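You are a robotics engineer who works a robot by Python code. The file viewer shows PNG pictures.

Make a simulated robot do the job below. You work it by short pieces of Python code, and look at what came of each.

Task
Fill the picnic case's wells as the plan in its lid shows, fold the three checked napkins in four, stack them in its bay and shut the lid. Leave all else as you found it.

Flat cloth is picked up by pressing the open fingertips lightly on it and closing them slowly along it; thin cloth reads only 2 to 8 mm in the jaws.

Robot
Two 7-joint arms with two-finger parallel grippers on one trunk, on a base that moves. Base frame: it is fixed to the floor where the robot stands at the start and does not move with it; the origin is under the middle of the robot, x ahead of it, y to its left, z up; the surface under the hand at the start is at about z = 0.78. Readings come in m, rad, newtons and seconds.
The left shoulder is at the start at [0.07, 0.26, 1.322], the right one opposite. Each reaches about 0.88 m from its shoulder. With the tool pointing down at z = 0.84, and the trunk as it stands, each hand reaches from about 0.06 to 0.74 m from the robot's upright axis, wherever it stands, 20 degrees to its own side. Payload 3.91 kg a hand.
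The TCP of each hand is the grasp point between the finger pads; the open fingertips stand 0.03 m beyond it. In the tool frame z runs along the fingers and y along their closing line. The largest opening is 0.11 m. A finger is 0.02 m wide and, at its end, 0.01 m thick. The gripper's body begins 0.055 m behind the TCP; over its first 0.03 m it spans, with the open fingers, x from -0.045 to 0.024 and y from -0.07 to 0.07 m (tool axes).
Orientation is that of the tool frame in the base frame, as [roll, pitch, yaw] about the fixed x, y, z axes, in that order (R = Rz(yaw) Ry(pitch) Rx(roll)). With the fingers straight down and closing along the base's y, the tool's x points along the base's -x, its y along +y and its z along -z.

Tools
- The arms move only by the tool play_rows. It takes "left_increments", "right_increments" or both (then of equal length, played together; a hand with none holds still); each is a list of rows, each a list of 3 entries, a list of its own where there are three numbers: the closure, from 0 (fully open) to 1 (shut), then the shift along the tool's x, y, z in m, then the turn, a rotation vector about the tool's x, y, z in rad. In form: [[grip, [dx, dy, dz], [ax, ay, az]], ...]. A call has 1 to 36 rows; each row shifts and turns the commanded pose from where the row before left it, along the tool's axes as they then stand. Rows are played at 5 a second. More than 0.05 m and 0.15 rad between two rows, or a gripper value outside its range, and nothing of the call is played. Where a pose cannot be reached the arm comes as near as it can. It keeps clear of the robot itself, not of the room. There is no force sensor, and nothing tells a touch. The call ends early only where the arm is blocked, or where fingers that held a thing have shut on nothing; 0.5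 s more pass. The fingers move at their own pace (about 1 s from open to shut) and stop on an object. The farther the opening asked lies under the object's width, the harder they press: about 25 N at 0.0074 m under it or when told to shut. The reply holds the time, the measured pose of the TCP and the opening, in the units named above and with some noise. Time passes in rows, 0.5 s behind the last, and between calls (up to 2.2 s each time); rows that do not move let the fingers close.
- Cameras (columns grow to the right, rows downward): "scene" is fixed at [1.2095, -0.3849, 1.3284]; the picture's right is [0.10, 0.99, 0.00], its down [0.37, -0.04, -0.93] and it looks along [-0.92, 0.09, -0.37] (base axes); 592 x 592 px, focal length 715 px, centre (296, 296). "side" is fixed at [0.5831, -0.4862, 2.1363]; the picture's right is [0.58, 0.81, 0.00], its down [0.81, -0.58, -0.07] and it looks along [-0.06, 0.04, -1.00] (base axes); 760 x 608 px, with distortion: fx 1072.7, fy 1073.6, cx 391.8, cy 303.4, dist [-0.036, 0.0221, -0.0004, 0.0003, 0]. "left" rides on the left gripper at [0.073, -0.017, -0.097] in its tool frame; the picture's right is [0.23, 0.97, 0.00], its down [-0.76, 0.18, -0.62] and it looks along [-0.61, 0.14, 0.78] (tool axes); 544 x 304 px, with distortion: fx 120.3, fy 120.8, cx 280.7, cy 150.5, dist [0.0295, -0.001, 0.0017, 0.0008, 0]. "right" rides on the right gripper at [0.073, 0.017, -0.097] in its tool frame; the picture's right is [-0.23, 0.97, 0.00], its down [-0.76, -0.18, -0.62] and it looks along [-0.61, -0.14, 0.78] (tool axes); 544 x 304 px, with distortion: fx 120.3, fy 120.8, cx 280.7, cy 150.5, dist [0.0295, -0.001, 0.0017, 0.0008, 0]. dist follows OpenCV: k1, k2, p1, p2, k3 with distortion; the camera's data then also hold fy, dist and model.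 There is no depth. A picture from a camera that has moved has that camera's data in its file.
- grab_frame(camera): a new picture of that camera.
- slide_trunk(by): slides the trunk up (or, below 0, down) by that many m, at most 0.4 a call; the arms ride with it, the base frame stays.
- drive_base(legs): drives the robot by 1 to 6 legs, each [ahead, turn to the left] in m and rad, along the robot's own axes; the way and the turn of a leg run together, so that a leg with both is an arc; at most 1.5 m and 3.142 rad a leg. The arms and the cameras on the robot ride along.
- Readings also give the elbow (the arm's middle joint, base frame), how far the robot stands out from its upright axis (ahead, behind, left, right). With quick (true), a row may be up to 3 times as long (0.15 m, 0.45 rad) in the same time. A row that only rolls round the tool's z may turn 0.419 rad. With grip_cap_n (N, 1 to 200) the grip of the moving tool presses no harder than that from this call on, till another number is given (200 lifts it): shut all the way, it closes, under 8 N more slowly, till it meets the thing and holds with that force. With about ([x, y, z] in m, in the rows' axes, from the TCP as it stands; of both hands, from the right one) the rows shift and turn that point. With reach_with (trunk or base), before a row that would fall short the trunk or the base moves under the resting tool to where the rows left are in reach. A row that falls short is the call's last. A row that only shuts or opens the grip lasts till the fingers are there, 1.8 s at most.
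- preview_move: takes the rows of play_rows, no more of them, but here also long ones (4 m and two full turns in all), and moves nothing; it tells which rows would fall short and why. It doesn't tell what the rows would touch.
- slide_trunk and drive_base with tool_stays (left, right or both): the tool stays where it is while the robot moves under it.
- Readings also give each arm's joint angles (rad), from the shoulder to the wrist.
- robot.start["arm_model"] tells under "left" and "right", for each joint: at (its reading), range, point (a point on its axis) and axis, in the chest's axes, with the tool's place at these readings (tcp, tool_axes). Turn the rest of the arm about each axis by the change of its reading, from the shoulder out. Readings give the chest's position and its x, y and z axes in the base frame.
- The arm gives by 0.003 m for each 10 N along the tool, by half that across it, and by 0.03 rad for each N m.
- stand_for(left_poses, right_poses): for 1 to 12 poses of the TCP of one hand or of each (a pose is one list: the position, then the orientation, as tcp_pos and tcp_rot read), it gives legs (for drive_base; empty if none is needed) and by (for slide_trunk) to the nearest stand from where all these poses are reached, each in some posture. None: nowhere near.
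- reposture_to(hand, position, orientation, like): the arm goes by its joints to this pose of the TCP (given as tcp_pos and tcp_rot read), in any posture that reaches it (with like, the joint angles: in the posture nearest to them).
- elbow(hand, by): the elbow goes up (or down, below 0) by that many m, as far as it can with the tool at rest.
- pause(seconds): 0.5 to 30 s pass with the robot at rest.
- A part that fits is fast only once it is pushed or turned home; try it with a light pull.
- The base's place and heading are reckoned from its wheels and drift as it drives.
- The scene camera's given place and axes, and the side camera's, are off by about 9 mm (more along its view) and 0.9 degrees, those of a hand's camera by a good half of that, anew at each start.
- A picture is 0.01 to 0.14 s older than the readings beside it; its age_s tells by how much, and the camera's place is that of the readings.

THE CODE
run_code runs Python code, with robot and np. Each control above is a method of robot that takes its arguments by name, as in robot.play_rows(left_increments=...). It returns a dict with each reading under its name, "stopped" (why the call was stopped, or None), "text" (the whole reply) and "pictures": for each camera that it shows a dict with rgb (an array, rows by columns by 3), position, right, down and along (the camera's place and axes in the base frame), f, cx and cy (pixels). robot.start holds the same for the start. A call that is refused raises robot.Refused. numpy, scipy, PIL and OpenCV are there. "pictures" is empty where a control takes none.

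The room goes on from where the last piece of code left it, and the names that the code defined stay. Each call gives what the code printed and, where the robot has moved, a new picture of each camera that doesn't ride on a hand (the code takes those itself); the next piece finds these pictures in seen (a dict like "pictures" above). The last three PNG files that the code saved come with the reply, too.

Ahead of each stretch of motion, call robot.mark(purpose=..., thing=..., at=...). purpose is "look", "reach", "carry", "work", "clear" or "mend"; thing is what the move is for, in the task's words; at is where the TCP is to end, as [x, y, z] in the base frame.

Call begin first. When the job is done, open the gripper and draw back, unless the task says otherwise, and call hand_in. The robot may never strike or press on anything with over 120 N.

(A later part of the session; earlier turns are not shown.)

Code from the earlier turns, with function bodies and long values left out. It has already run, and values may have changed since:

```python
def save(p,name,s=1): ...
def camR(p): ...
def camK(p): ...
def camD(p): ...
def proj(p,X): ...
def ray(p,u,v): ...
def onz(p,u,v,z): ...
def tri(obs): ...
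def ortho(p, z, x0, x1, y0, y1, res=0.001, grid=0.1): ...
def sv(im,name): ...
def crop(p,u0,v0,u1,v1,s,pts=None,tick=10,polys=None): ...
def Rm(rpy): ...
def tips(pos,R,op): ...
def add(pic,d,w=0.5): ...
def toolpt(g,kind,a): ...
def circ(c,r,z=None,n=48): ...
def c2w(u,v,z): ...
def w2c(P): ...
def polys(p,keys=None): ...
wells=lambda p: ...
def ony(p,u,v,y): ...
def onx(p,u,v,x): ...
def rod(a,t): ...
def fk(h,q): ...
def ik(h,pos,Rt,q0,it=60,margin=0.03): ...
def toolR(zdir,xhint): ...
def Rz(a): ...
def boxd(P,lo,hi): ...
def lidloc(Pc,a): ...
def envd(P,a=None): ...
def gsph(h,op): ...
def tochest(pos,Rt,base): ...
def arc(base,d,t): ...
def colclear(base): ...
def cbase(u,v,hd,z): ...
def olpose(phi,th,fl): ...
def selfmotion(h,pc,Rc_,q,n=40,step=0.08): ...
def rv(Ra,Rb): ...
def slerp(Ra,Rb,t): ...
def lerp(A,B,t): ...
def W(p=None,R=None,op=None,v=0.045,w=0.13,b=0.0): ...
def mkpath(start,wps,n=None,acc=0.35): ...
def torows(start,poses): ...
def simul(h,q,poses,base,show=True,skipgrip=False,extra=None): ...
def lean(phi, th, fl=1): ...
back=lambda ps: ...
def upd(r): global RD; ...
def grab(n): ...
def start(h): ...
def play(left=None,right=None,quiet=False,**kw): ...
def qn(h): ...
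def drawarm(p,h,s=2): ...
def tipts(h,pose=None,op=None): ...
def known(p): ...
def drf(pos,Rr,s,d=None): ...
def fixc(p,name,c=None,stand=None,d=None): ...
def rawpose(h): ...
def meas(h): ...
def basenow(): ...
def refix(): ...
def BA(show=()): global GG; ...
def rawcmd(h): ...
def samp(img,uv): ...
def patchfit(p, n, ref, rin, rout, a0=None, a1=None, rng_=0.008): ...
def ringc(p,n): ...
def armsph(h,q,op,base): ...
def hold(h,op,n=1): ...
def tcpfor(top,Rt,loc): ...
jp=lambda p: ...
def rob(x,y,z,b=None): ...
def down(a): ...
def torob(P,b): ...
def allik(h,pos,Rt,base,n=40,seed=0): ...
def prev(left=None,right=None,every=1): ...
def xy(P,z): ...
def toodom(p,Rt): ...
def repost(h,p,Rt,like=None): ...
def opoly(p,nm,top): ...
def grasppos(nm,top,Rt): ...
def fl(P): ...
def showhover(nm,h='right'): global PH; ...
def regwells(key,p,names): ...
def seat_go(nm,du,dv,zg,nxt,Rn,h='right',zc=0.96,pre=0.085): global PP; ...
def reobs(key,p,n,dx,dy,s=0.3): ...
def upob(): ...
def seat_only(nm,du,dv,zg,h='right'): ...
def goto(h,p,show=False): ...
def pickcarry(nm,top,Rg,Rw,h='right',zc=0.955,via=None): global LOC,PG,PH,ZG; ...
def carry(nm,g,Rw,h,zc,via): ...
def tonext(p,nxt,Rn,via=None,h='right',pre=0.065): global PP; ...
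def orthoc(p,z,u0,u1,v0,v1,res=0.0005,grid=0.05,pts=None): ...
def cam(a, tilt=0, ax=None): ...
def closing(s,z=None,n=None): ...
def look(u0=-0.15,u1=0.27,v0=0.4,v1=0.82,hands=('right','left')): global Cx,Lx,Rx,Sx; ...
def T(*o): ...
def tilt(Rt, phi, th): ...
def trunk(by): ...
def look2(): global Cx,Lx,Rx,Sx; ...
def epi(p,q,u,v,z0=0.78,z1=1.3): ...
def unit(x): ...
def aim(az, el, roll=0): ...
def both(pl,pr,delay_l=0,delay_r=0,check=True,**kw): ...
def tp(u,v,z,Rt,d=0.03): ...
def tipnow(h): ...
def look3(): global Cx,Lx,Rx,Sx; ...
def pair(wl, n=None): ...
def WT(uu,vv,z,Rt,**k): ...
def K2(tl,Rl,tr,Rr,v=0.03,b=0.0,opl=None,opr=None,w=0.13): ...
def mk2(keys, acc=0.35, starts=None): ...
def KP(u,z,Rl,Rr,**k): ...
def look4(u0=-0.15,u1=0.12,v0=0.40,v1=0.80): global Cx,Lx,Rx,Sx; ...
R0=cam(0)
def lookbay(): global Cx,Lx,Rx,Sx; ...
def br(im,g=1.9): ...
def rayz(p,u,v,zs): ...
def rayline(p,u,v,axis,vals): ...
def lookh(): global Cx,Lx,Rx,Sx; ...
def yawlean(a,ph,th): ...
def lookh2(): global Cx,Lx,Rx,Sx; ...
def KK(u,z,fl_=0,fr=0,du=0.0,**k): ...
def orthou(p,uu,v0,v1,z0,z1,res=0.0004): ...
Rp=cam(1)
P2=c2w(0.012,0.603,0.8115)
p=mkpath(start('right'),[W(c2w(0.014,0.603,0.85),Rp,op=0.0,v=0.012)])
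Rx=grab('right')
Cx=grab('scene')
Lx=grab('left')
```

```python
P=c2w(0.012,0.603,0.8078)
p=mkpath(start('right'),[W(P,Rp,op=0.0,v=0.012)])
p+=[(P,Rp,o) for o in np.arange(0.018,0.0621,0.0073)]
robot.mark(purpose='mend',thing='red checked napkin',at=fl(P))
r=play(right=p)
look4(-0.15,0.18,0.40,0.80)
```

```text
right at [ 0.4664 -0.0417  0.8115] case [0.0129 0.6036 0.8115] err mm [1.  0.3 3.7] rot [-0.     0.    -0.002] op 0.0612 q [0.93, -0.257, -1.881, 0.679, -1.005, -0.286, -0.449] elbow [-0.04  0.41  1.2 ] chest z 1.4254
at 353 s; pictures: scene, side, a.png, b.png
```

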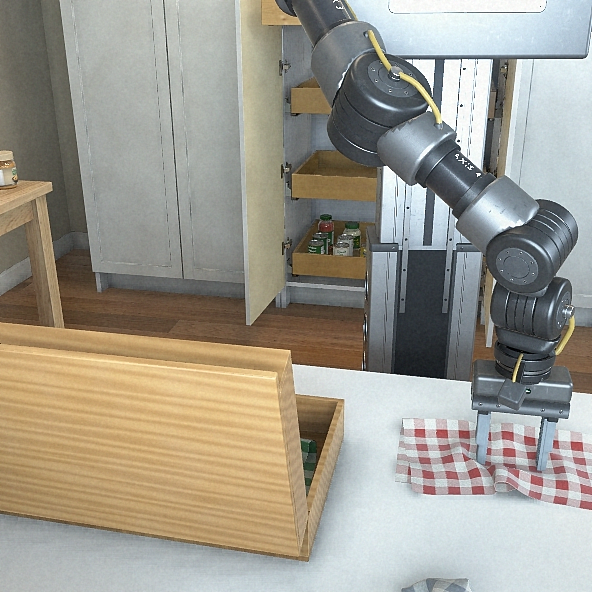

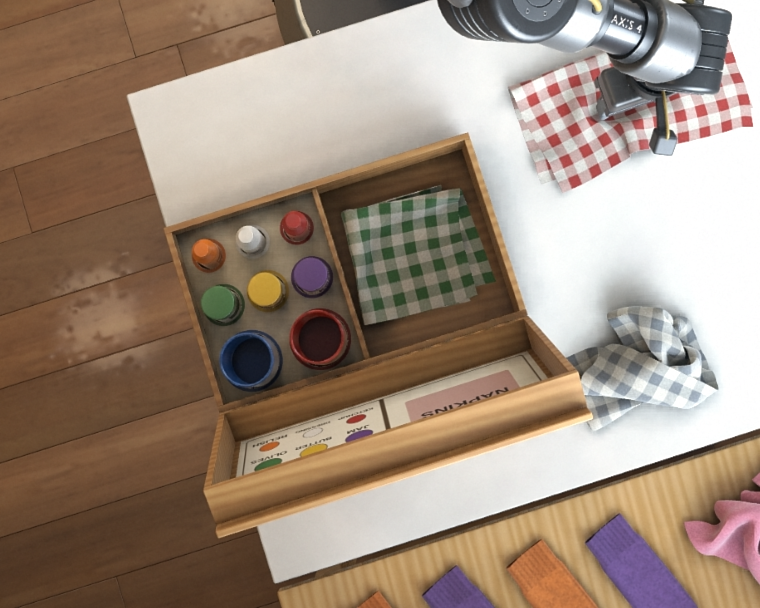

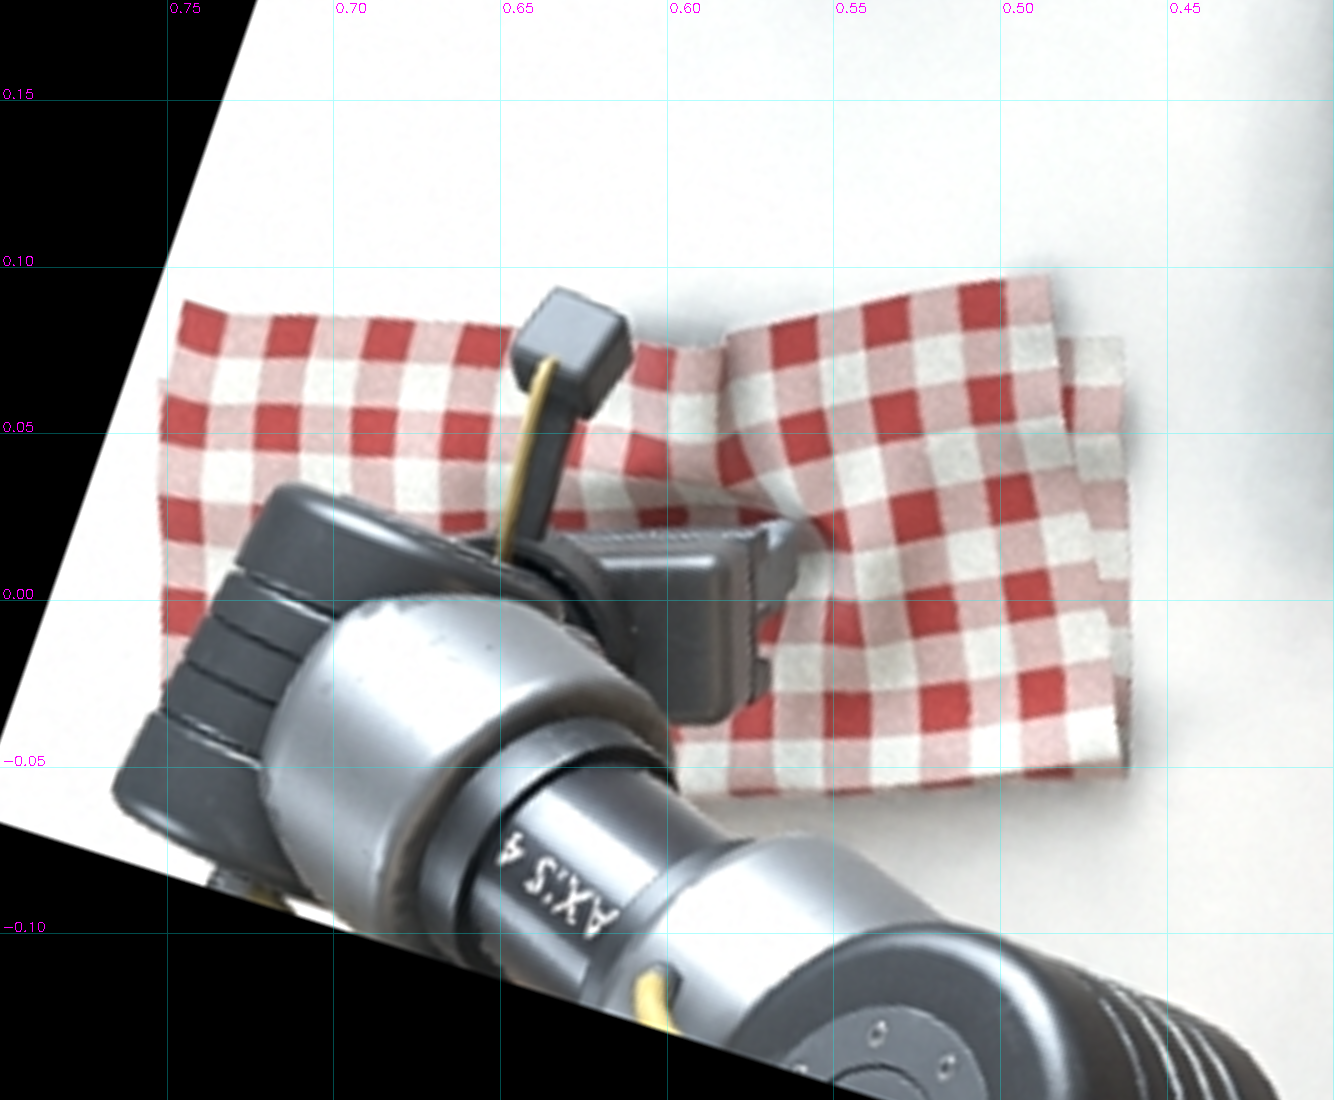

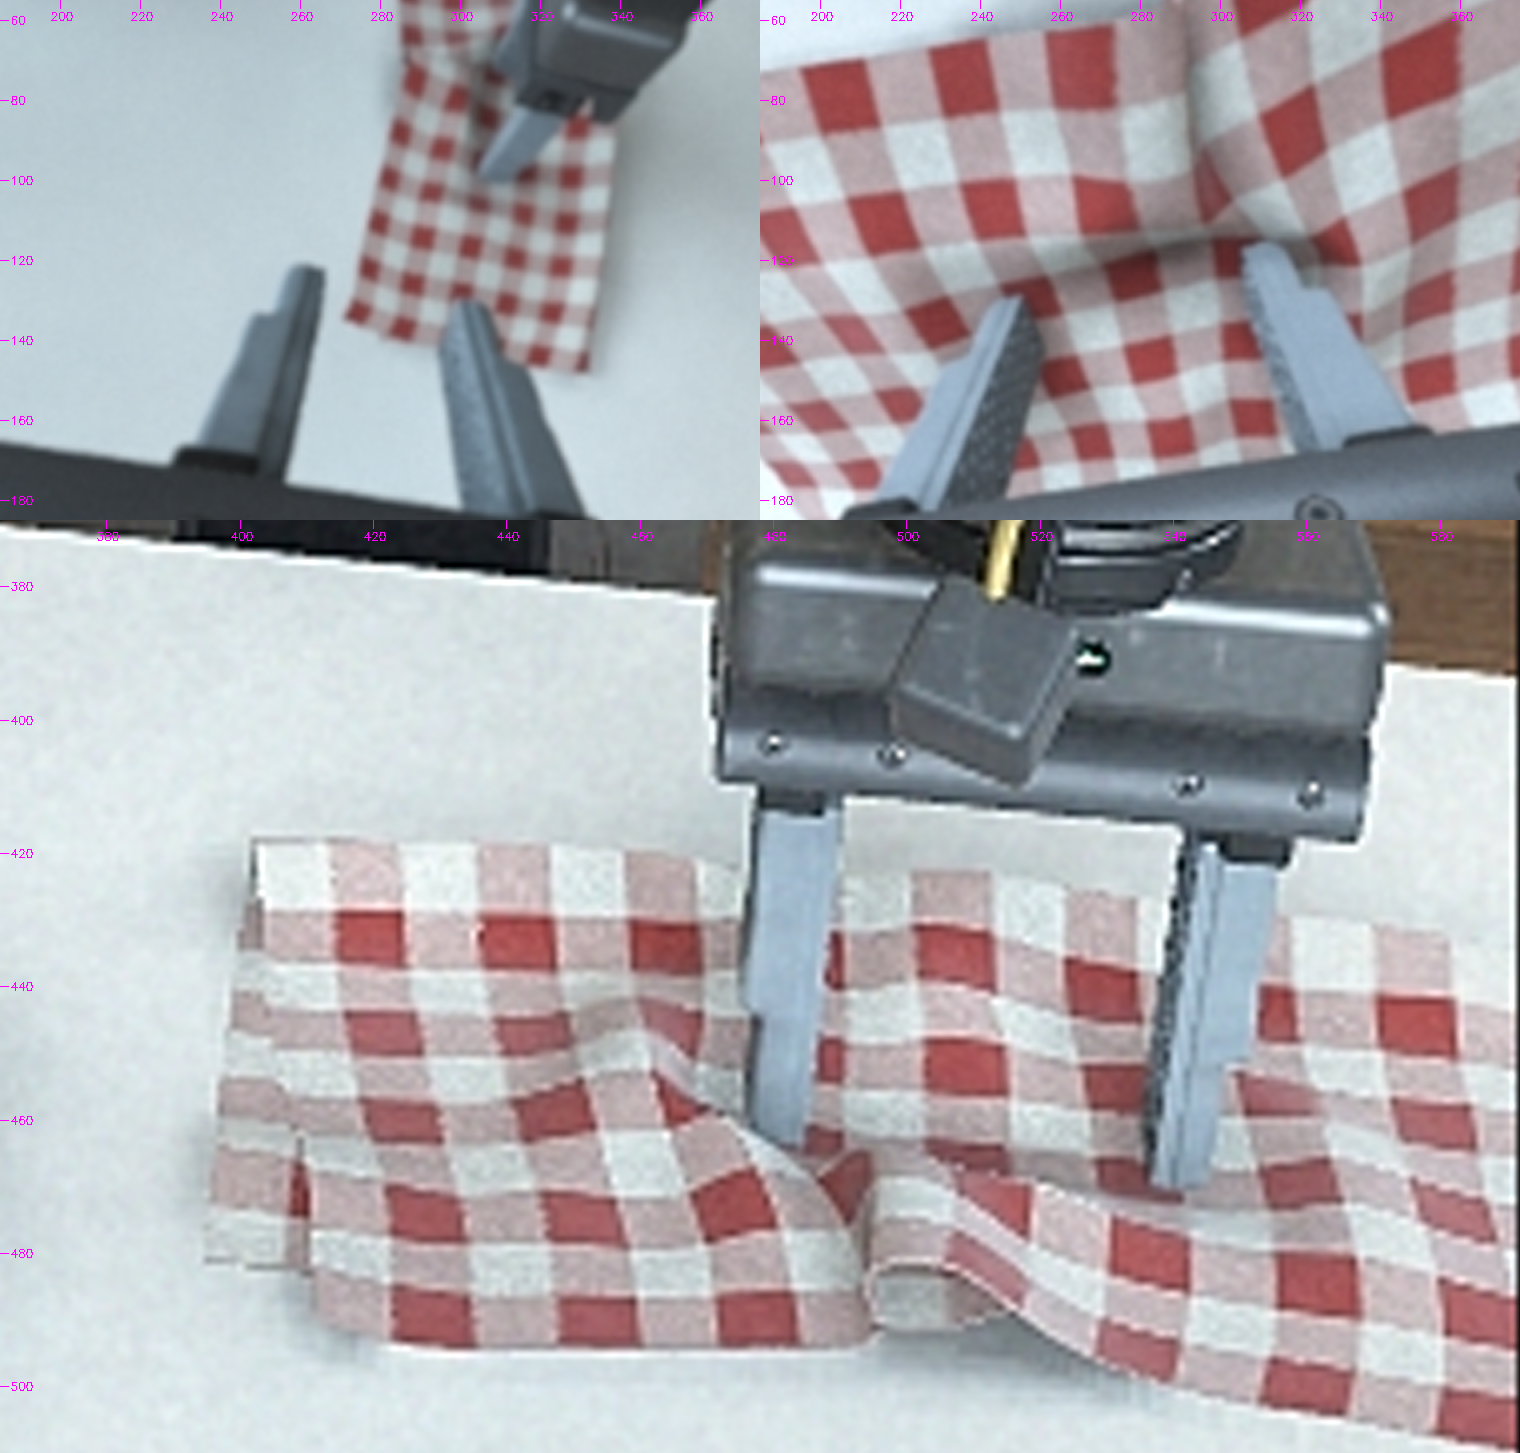

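```python
m=meas('right'); print(w2c(m[0]),m[2])
pts=[w2c(m[0]+0.03*m[1][:,2]+sx*0.01*m[1][:,0]+sy*(m[2]/2+t)*m[1][:,1]) for sx in(-1,1) for sy in(-1,1) for t in(0,0.01)]
a=orthoc(Rx,0.7825,-0.04,0.06,0.53,0.68,res=0.00015,grid=0.01,pts=pts)
b=orthoc(Cx,0.7825,-0.04,0.06,0.53,0.68,res=0.00015,grid=0.01,pts=pts)
sv(np.vstack([a,b]),'a.png')
```

```text
[0.0129023 0.6035753 0.8115   ] 0.0612
at 353 s; pictures: a.png
```

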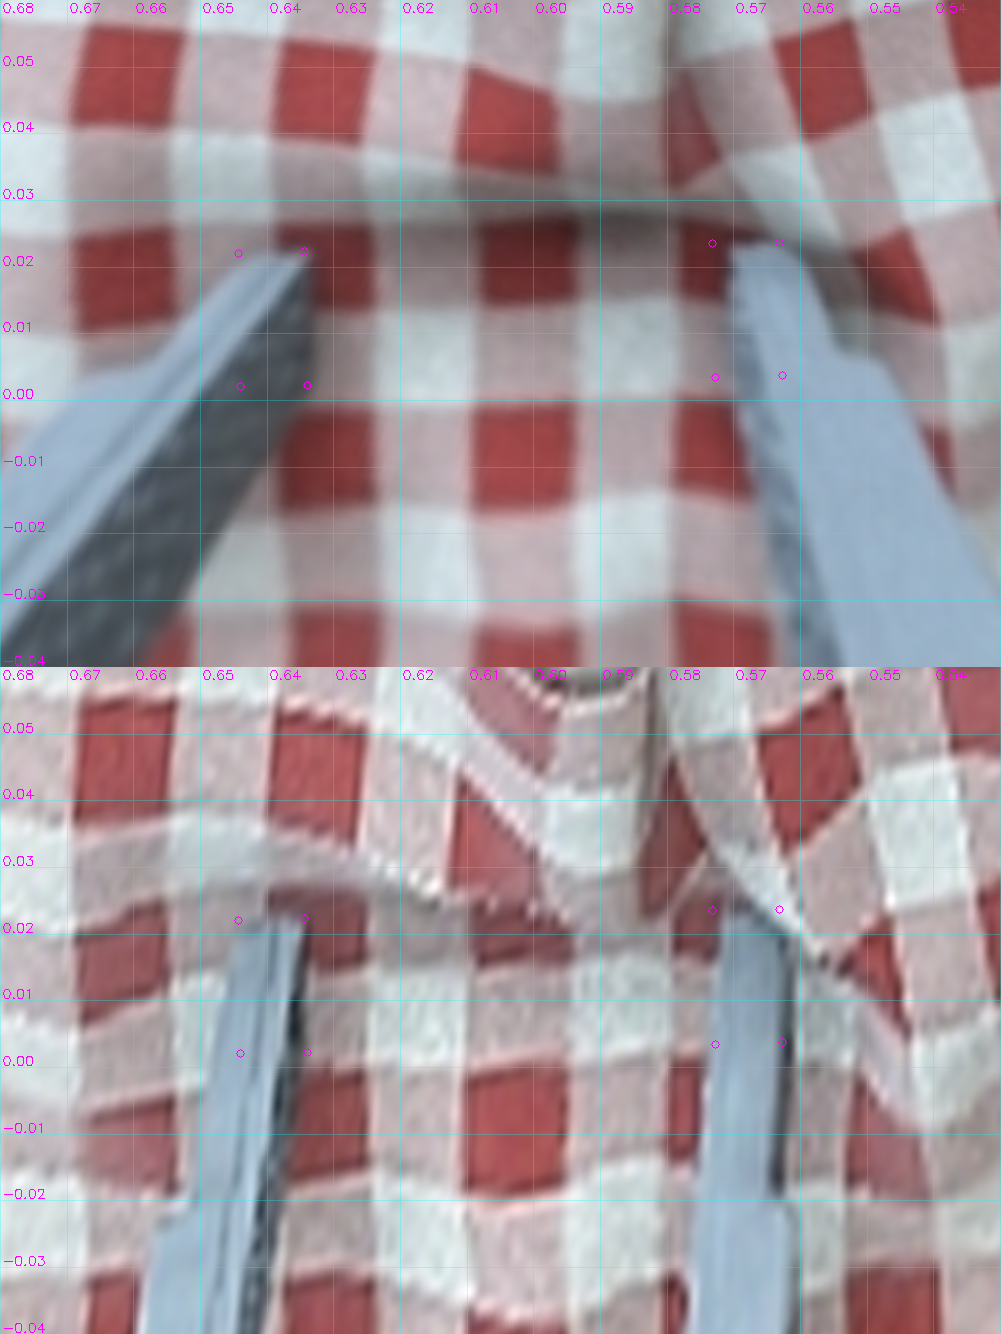

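```python
P=c2w(0.012,0.607,0.8063)
p=[(c2w(0.012,0.603,0.816),Rp,0.062),(c2w(0.012,0.606,0.818),Rp,0.072),(c2w(0.012,0.607,0.816),Rp,0.072),(c2w(0.012,0.607,0.811),Rp,0.072),(P,Rp,0.072),(P,Rp,0.072)]
p+=[(P,Rp,o) for o in np.arange(0.066,0.0149,-0.0057)]+[(P,Rp,0.0),(P,Rp,0.0)]
robot.mark(purpose='mend',thing='red checked napkin',at=fl(P))
r=play(right=p)
look4(-0.15,0.18,0.40,0.80)
```

```text
right at [ 0.4679 -0.037   0.8114] case [0.0129 0.6085 0.8114] err mm [1.3 1.2 5.1] rot [0.004 0.003 0.002] op 0.0029 q [0.927, -0.274, -1.881, 0.651, -1.0, -0.284, -0.456] elbow [-0.05  0.42  1.2 ] chest z 1.4254
at 364 s; pictures: scene, side, a.png, b.png
```

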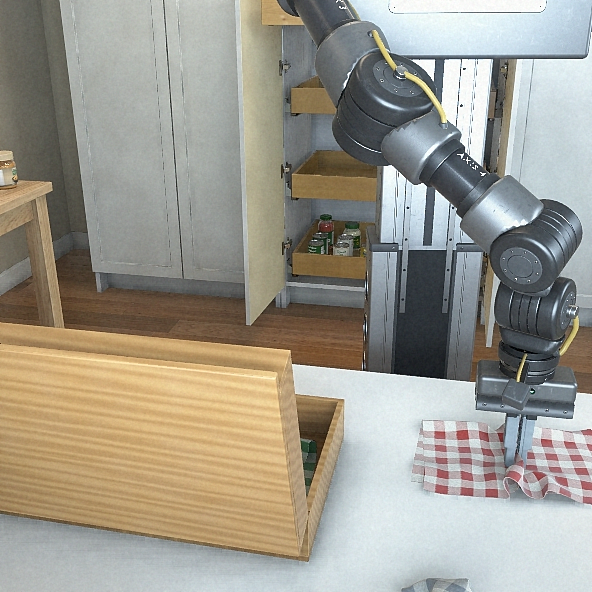

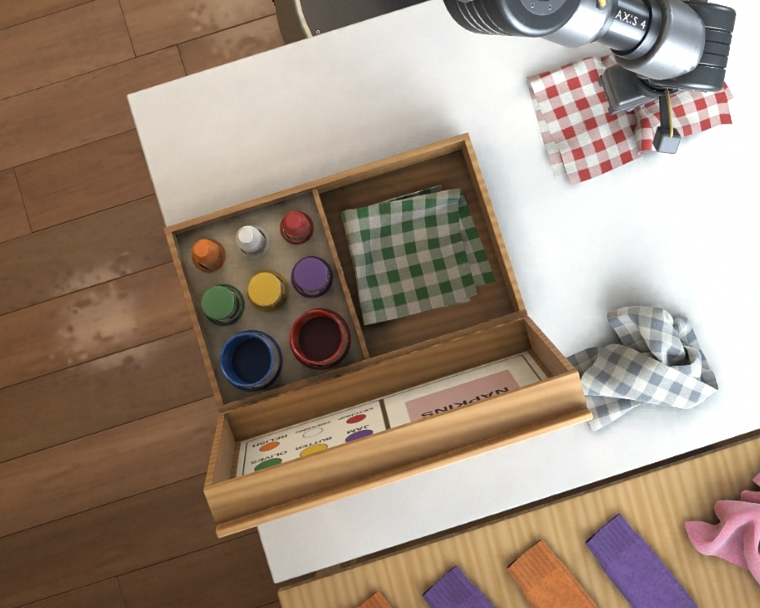

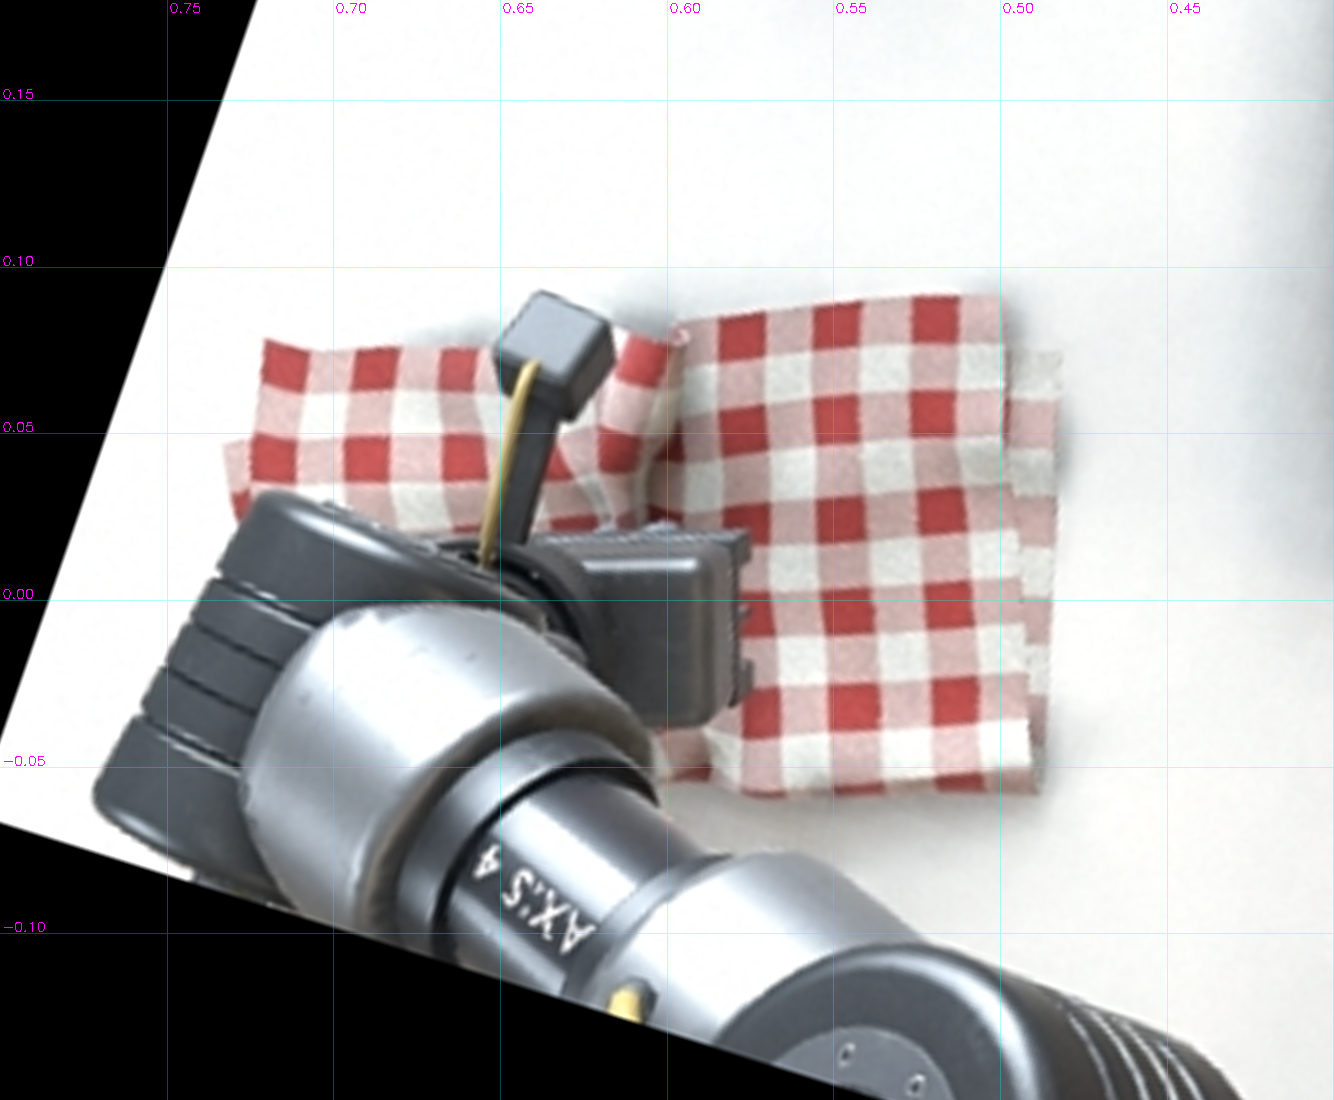

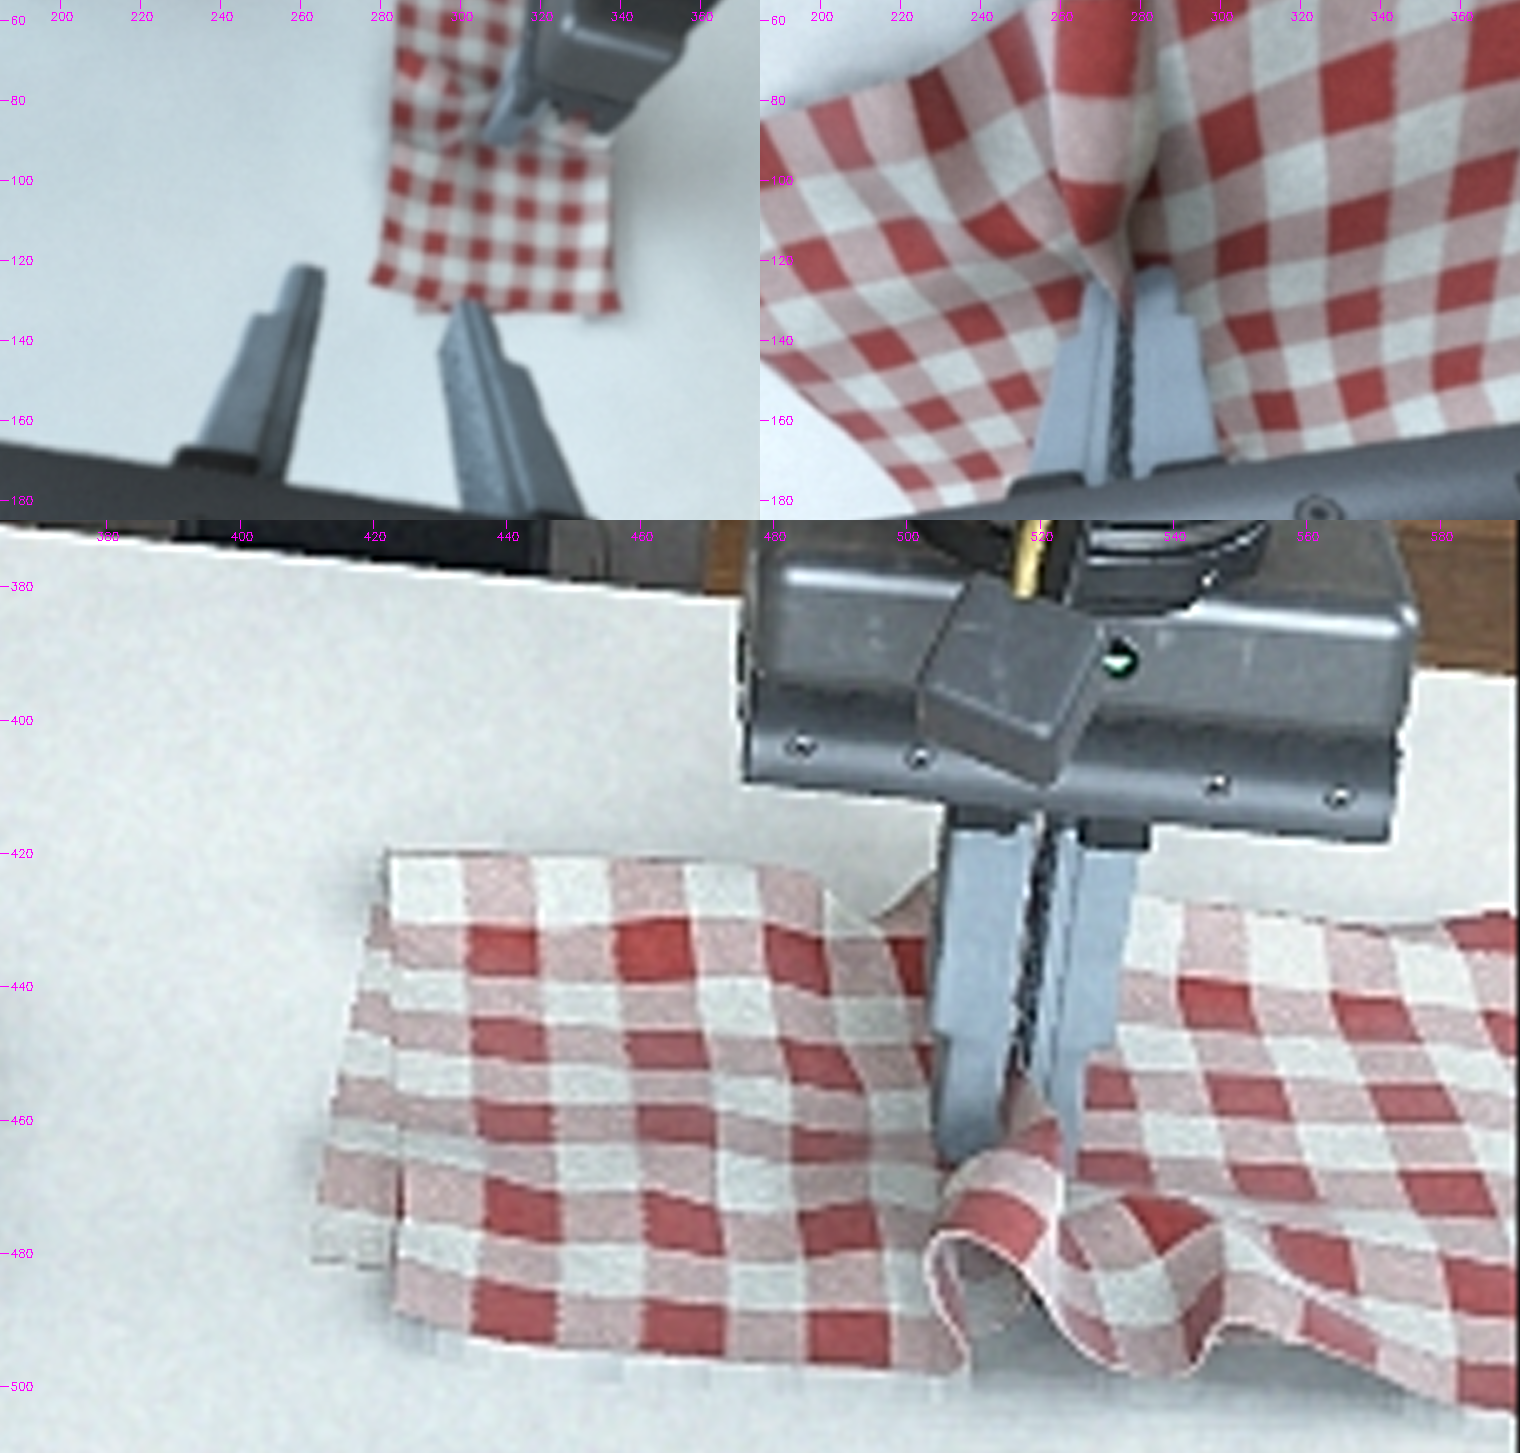

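```python
p=mkpath(start('right'),[W(c2w(0.016,0.607,0.86),Rp,op=0.0,v=0.015,b=0.02),W(c2w(0.048,0.598,0.955),R0,op=0.0,v=0.022,b=0.03),W(c2w(0.095,0.50,0.985),R0,op=0.0,v=0.022)])
robot.mark(purpose='carry',thing='red checked napkin',at=fl(p[-1][0]))
r=goto('right',p)
Sx=grab('side'); Cx=grab('scene'); Lx=grab('left'); Rx=grab('right')
sv(np.hstack([crop(Cx,350,320,520,500,4,tick=20),crop(Lx,225,0,365,144,5,tick=20)]),'a.png')
sv(crop(Rx,150,0,410,190,4,tick=20),'b.png')
```

```text
right n=14 maxerr 0.0001 dq 0.08 lid 0.143 case 0.152 table 0.008 arm 0.179 jm 0.08
right at [ 0.5132 -0.1676  0.9864] case [0.0965 0.4985 0.9864] err mm [ 1.  -1.9  1.4] rot [ 0.004 -0.002  0.003] op 0.0029 q [1.346, 0.152, -1.841, 1.422, -1.232, -0.175, -0.105] elbow [0.07 0.28 1.33] chest z 1.4261
at 367 s; pictures: scene, side, a.png, b.png
```

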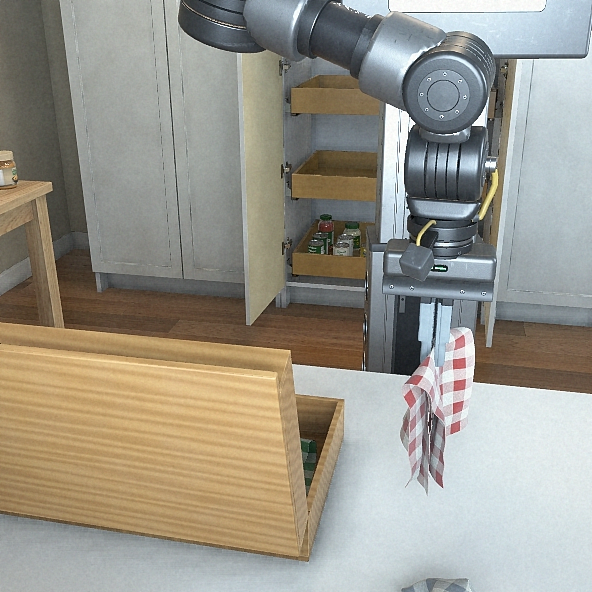

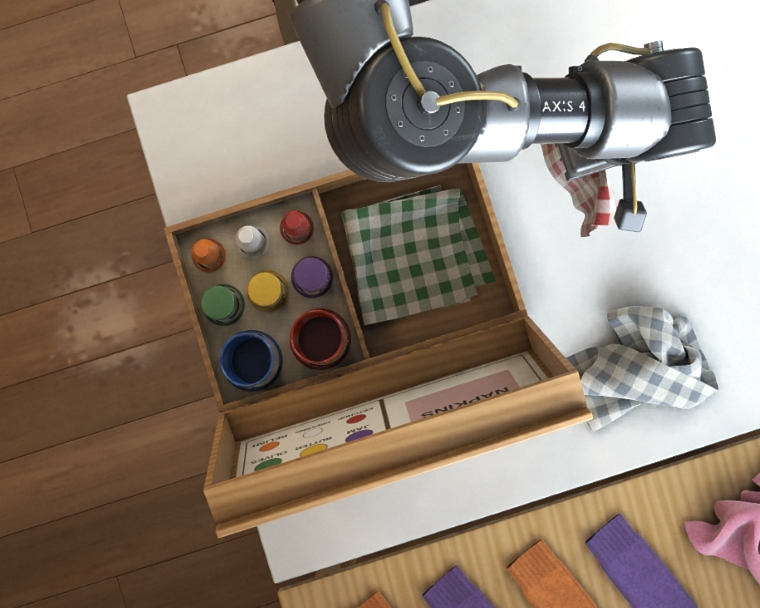

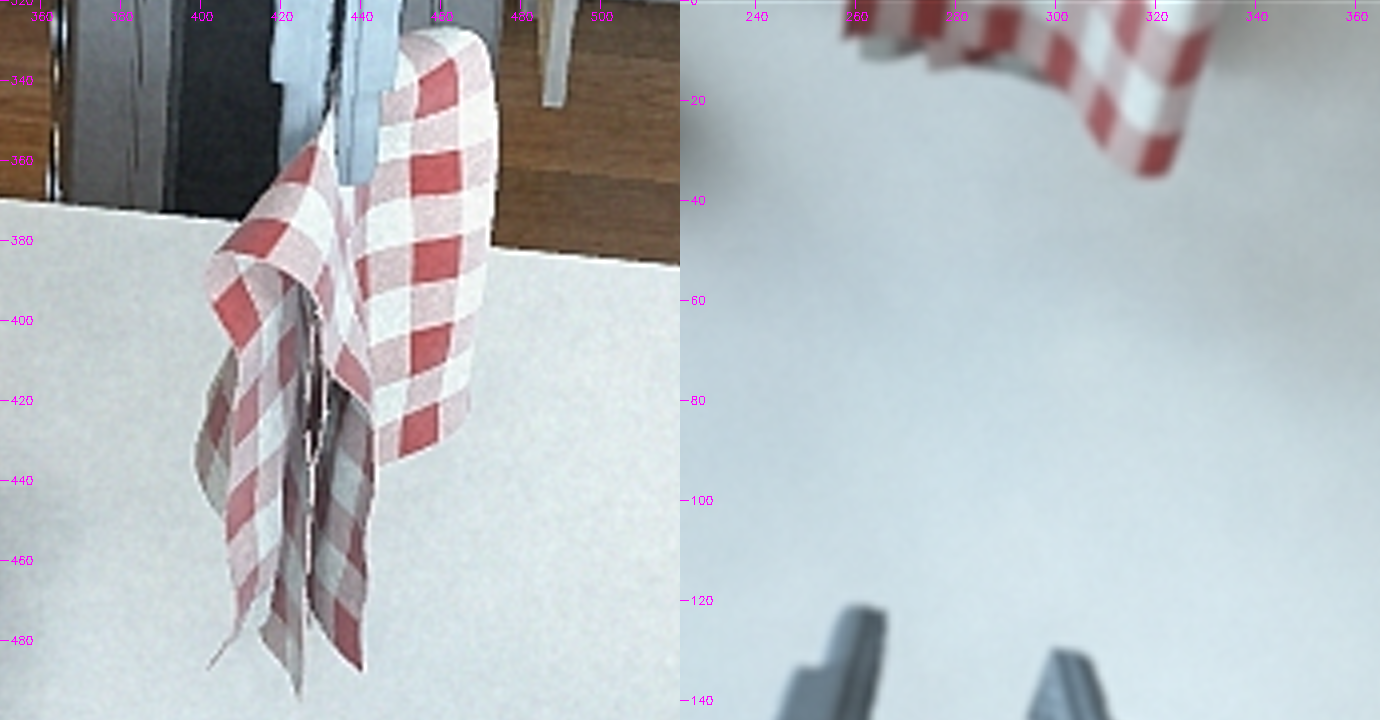

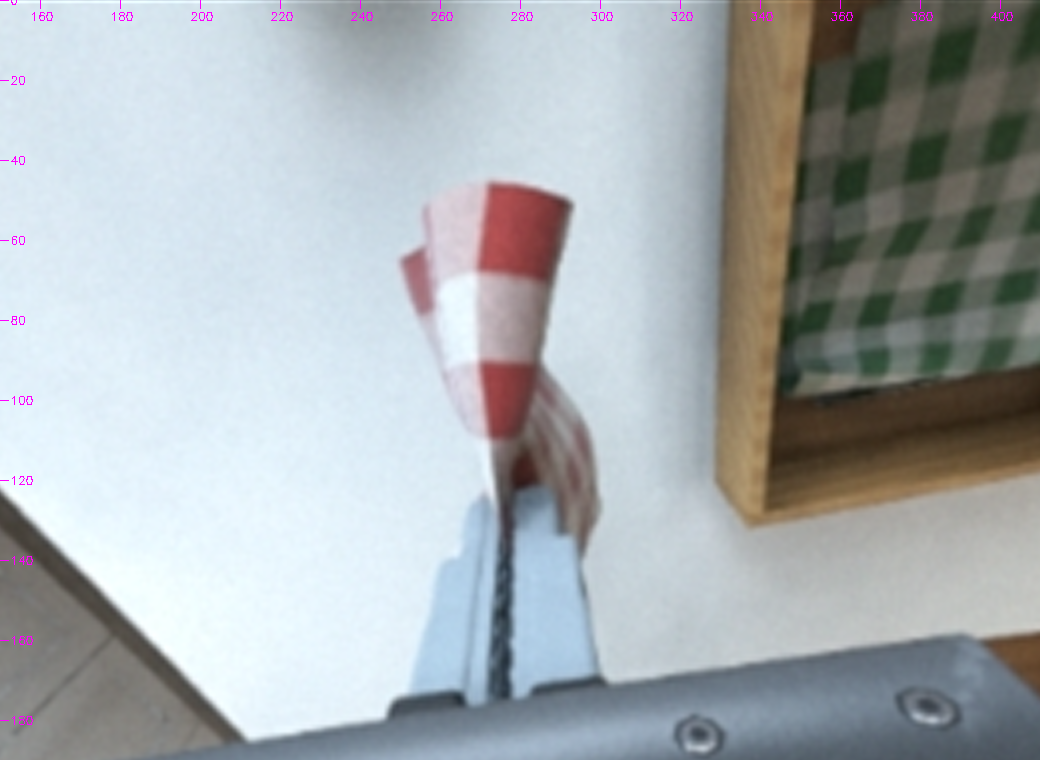

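```python
T((Cx,402,487),(Sx,584,236)); 
p=mkpath(start('right'),[WT(0.110,0.425,0.928,R0,op=0.0,v=0.022,b=0.02),WT(0.114,0.375,0.886,R0,op=0.0,v=0.02,b=0.02),WT(0.114,0.30,0.846,R0,op=0.0,v=0.018,b=0.015),WT(0.114,0.262,0.822,R0,op=0.0,v=0.014,b=0.01),WT(0.114,0.235,0.811,R0,op=0.0,v=0.01)])
robot.mark(purpose='carry',thing='red checked napkin',at=fl(p[-1][0]))
r=goto('right',p)
lookbay()
```

```text
[0.1638 0.4804 0.8384] [[2.6, -0.5], [-2.1, 1.2]]
right n=19 maxerr 0.0002 dq 0.05 lid 0.050 case -0.029 table 0.030 arm 0.111 jm 0.24
right at [ 0.4477 -0.4239  0.8412] case [0.1139 0.2346 0.8412] err mm [-0.2 -0.4  0.2] rot [ 0.004 -0.002  0.005] op 0.0029 q [1.117, 0.63, -2.005, 1.319, -0.799, -0.188, -0.681] elbow [0.02 0.09 1.27] chest z 1.425
at 371 s; pictures: scene, side, a.png, b.png
```

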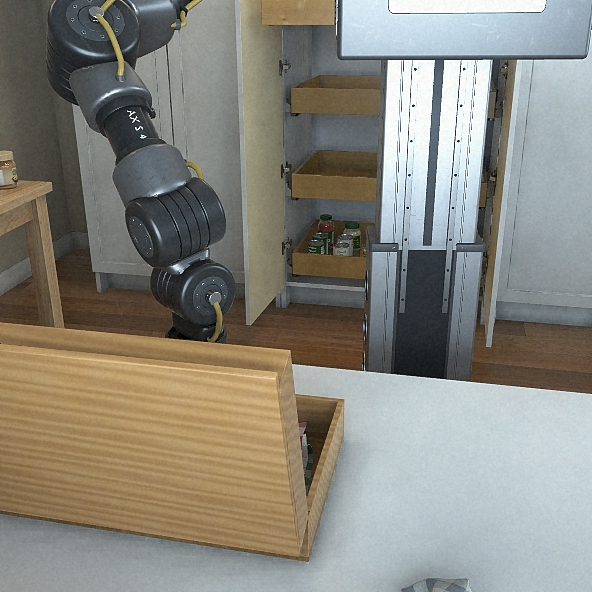

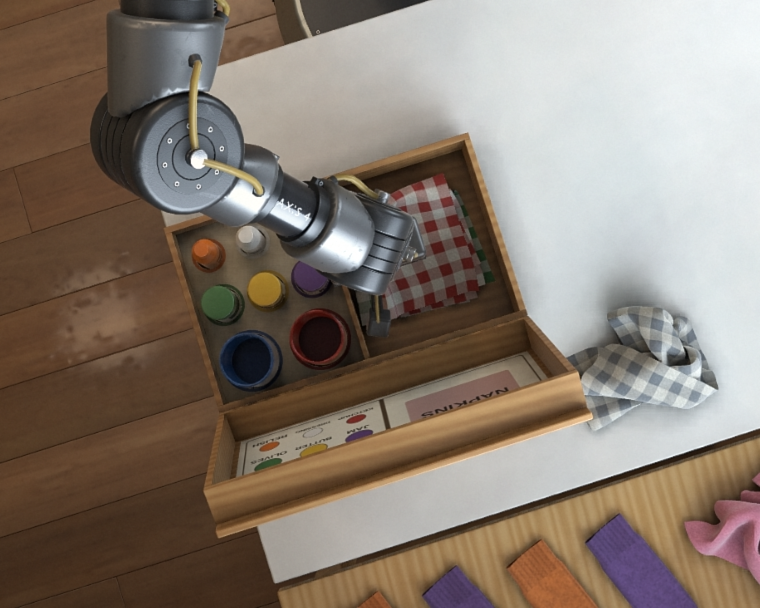

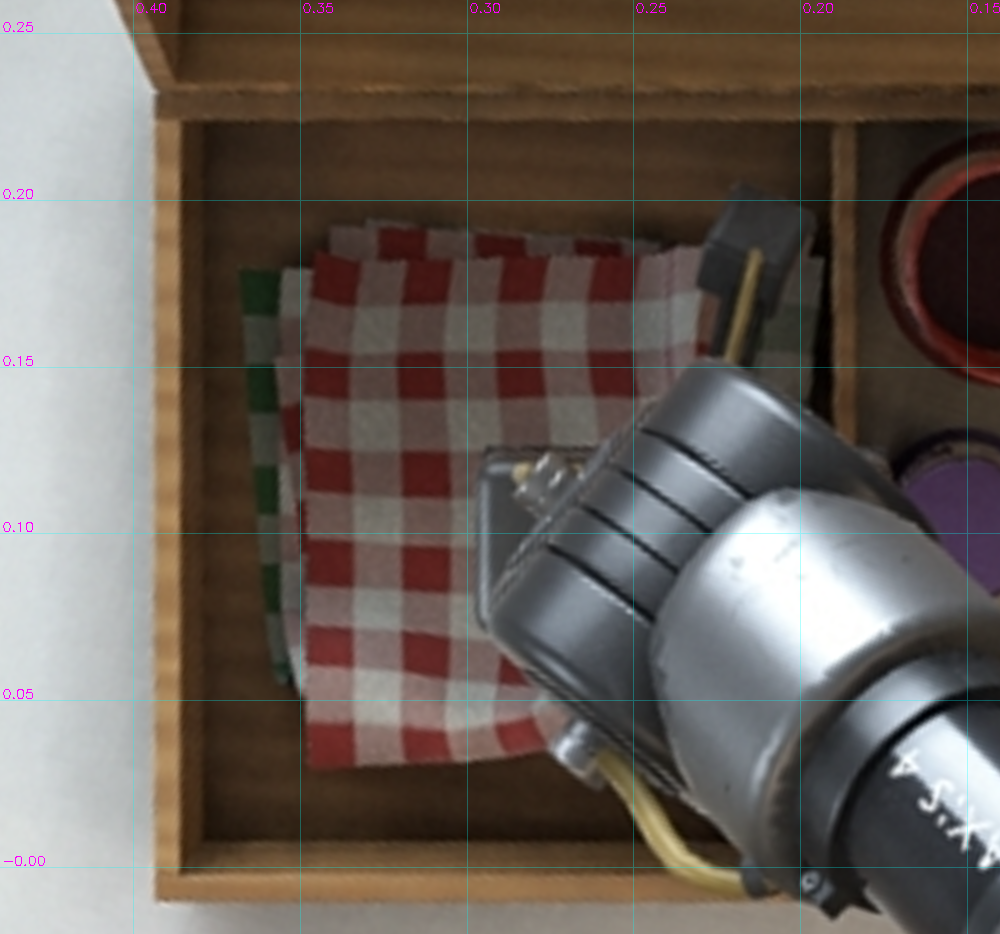

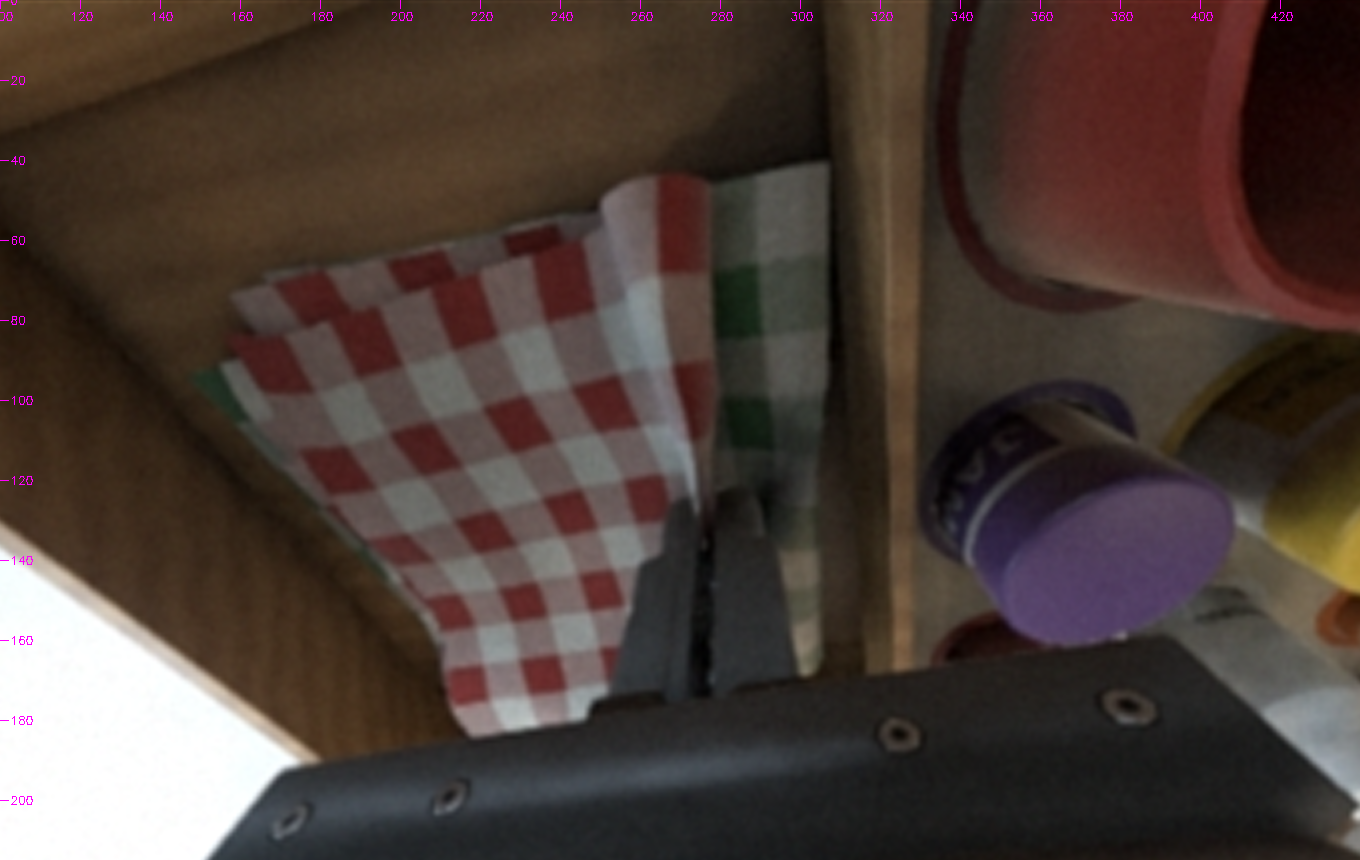

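```python
Ss=[grab('side') for i in range(8)]; Sa=dict(Ss[0]); Sa['rgb']=np.mean([s['rgb'].astype(float) for s in Ss],0).astype(np.uint8)
Ls=[grab('left') for i in range(6)]; La=dict(Ls[0]); La['rgb']=np.mean([s['rgb'].astype(float) for s in Ls],0).astype(np.uint8)
Cs=[grab('scene') for i in range(4)]; Ca=dict(Cs[0]); Ca['rgb']=np.mean([s['rgb'].astype(float) for s in Cs],0).astype(np.uint8)
im=crop(Sa,560,295,730,440,7,tick=10); sv(np.clip(255*(im/255.)**1.3,0,255).astype(np.uint8),'a.png')
print(proj(La,c2w(0.33,0.51,0.8)))
q=proj(La,c2w(0.33,0.51,0.8)).astype(int)
sv(crop(La,q[0]-60,max(0,q[1]-45),q[0]+60,max(0,q[1]-45)+90,9,tick=10),'b.png')
sv(crop(Ca,380,552,500,592,8,tick=10),'c.png')
```

```text
[174.10884089  -2.20201922]
at 371 s; pictures: a.png, b.png, c.png
```

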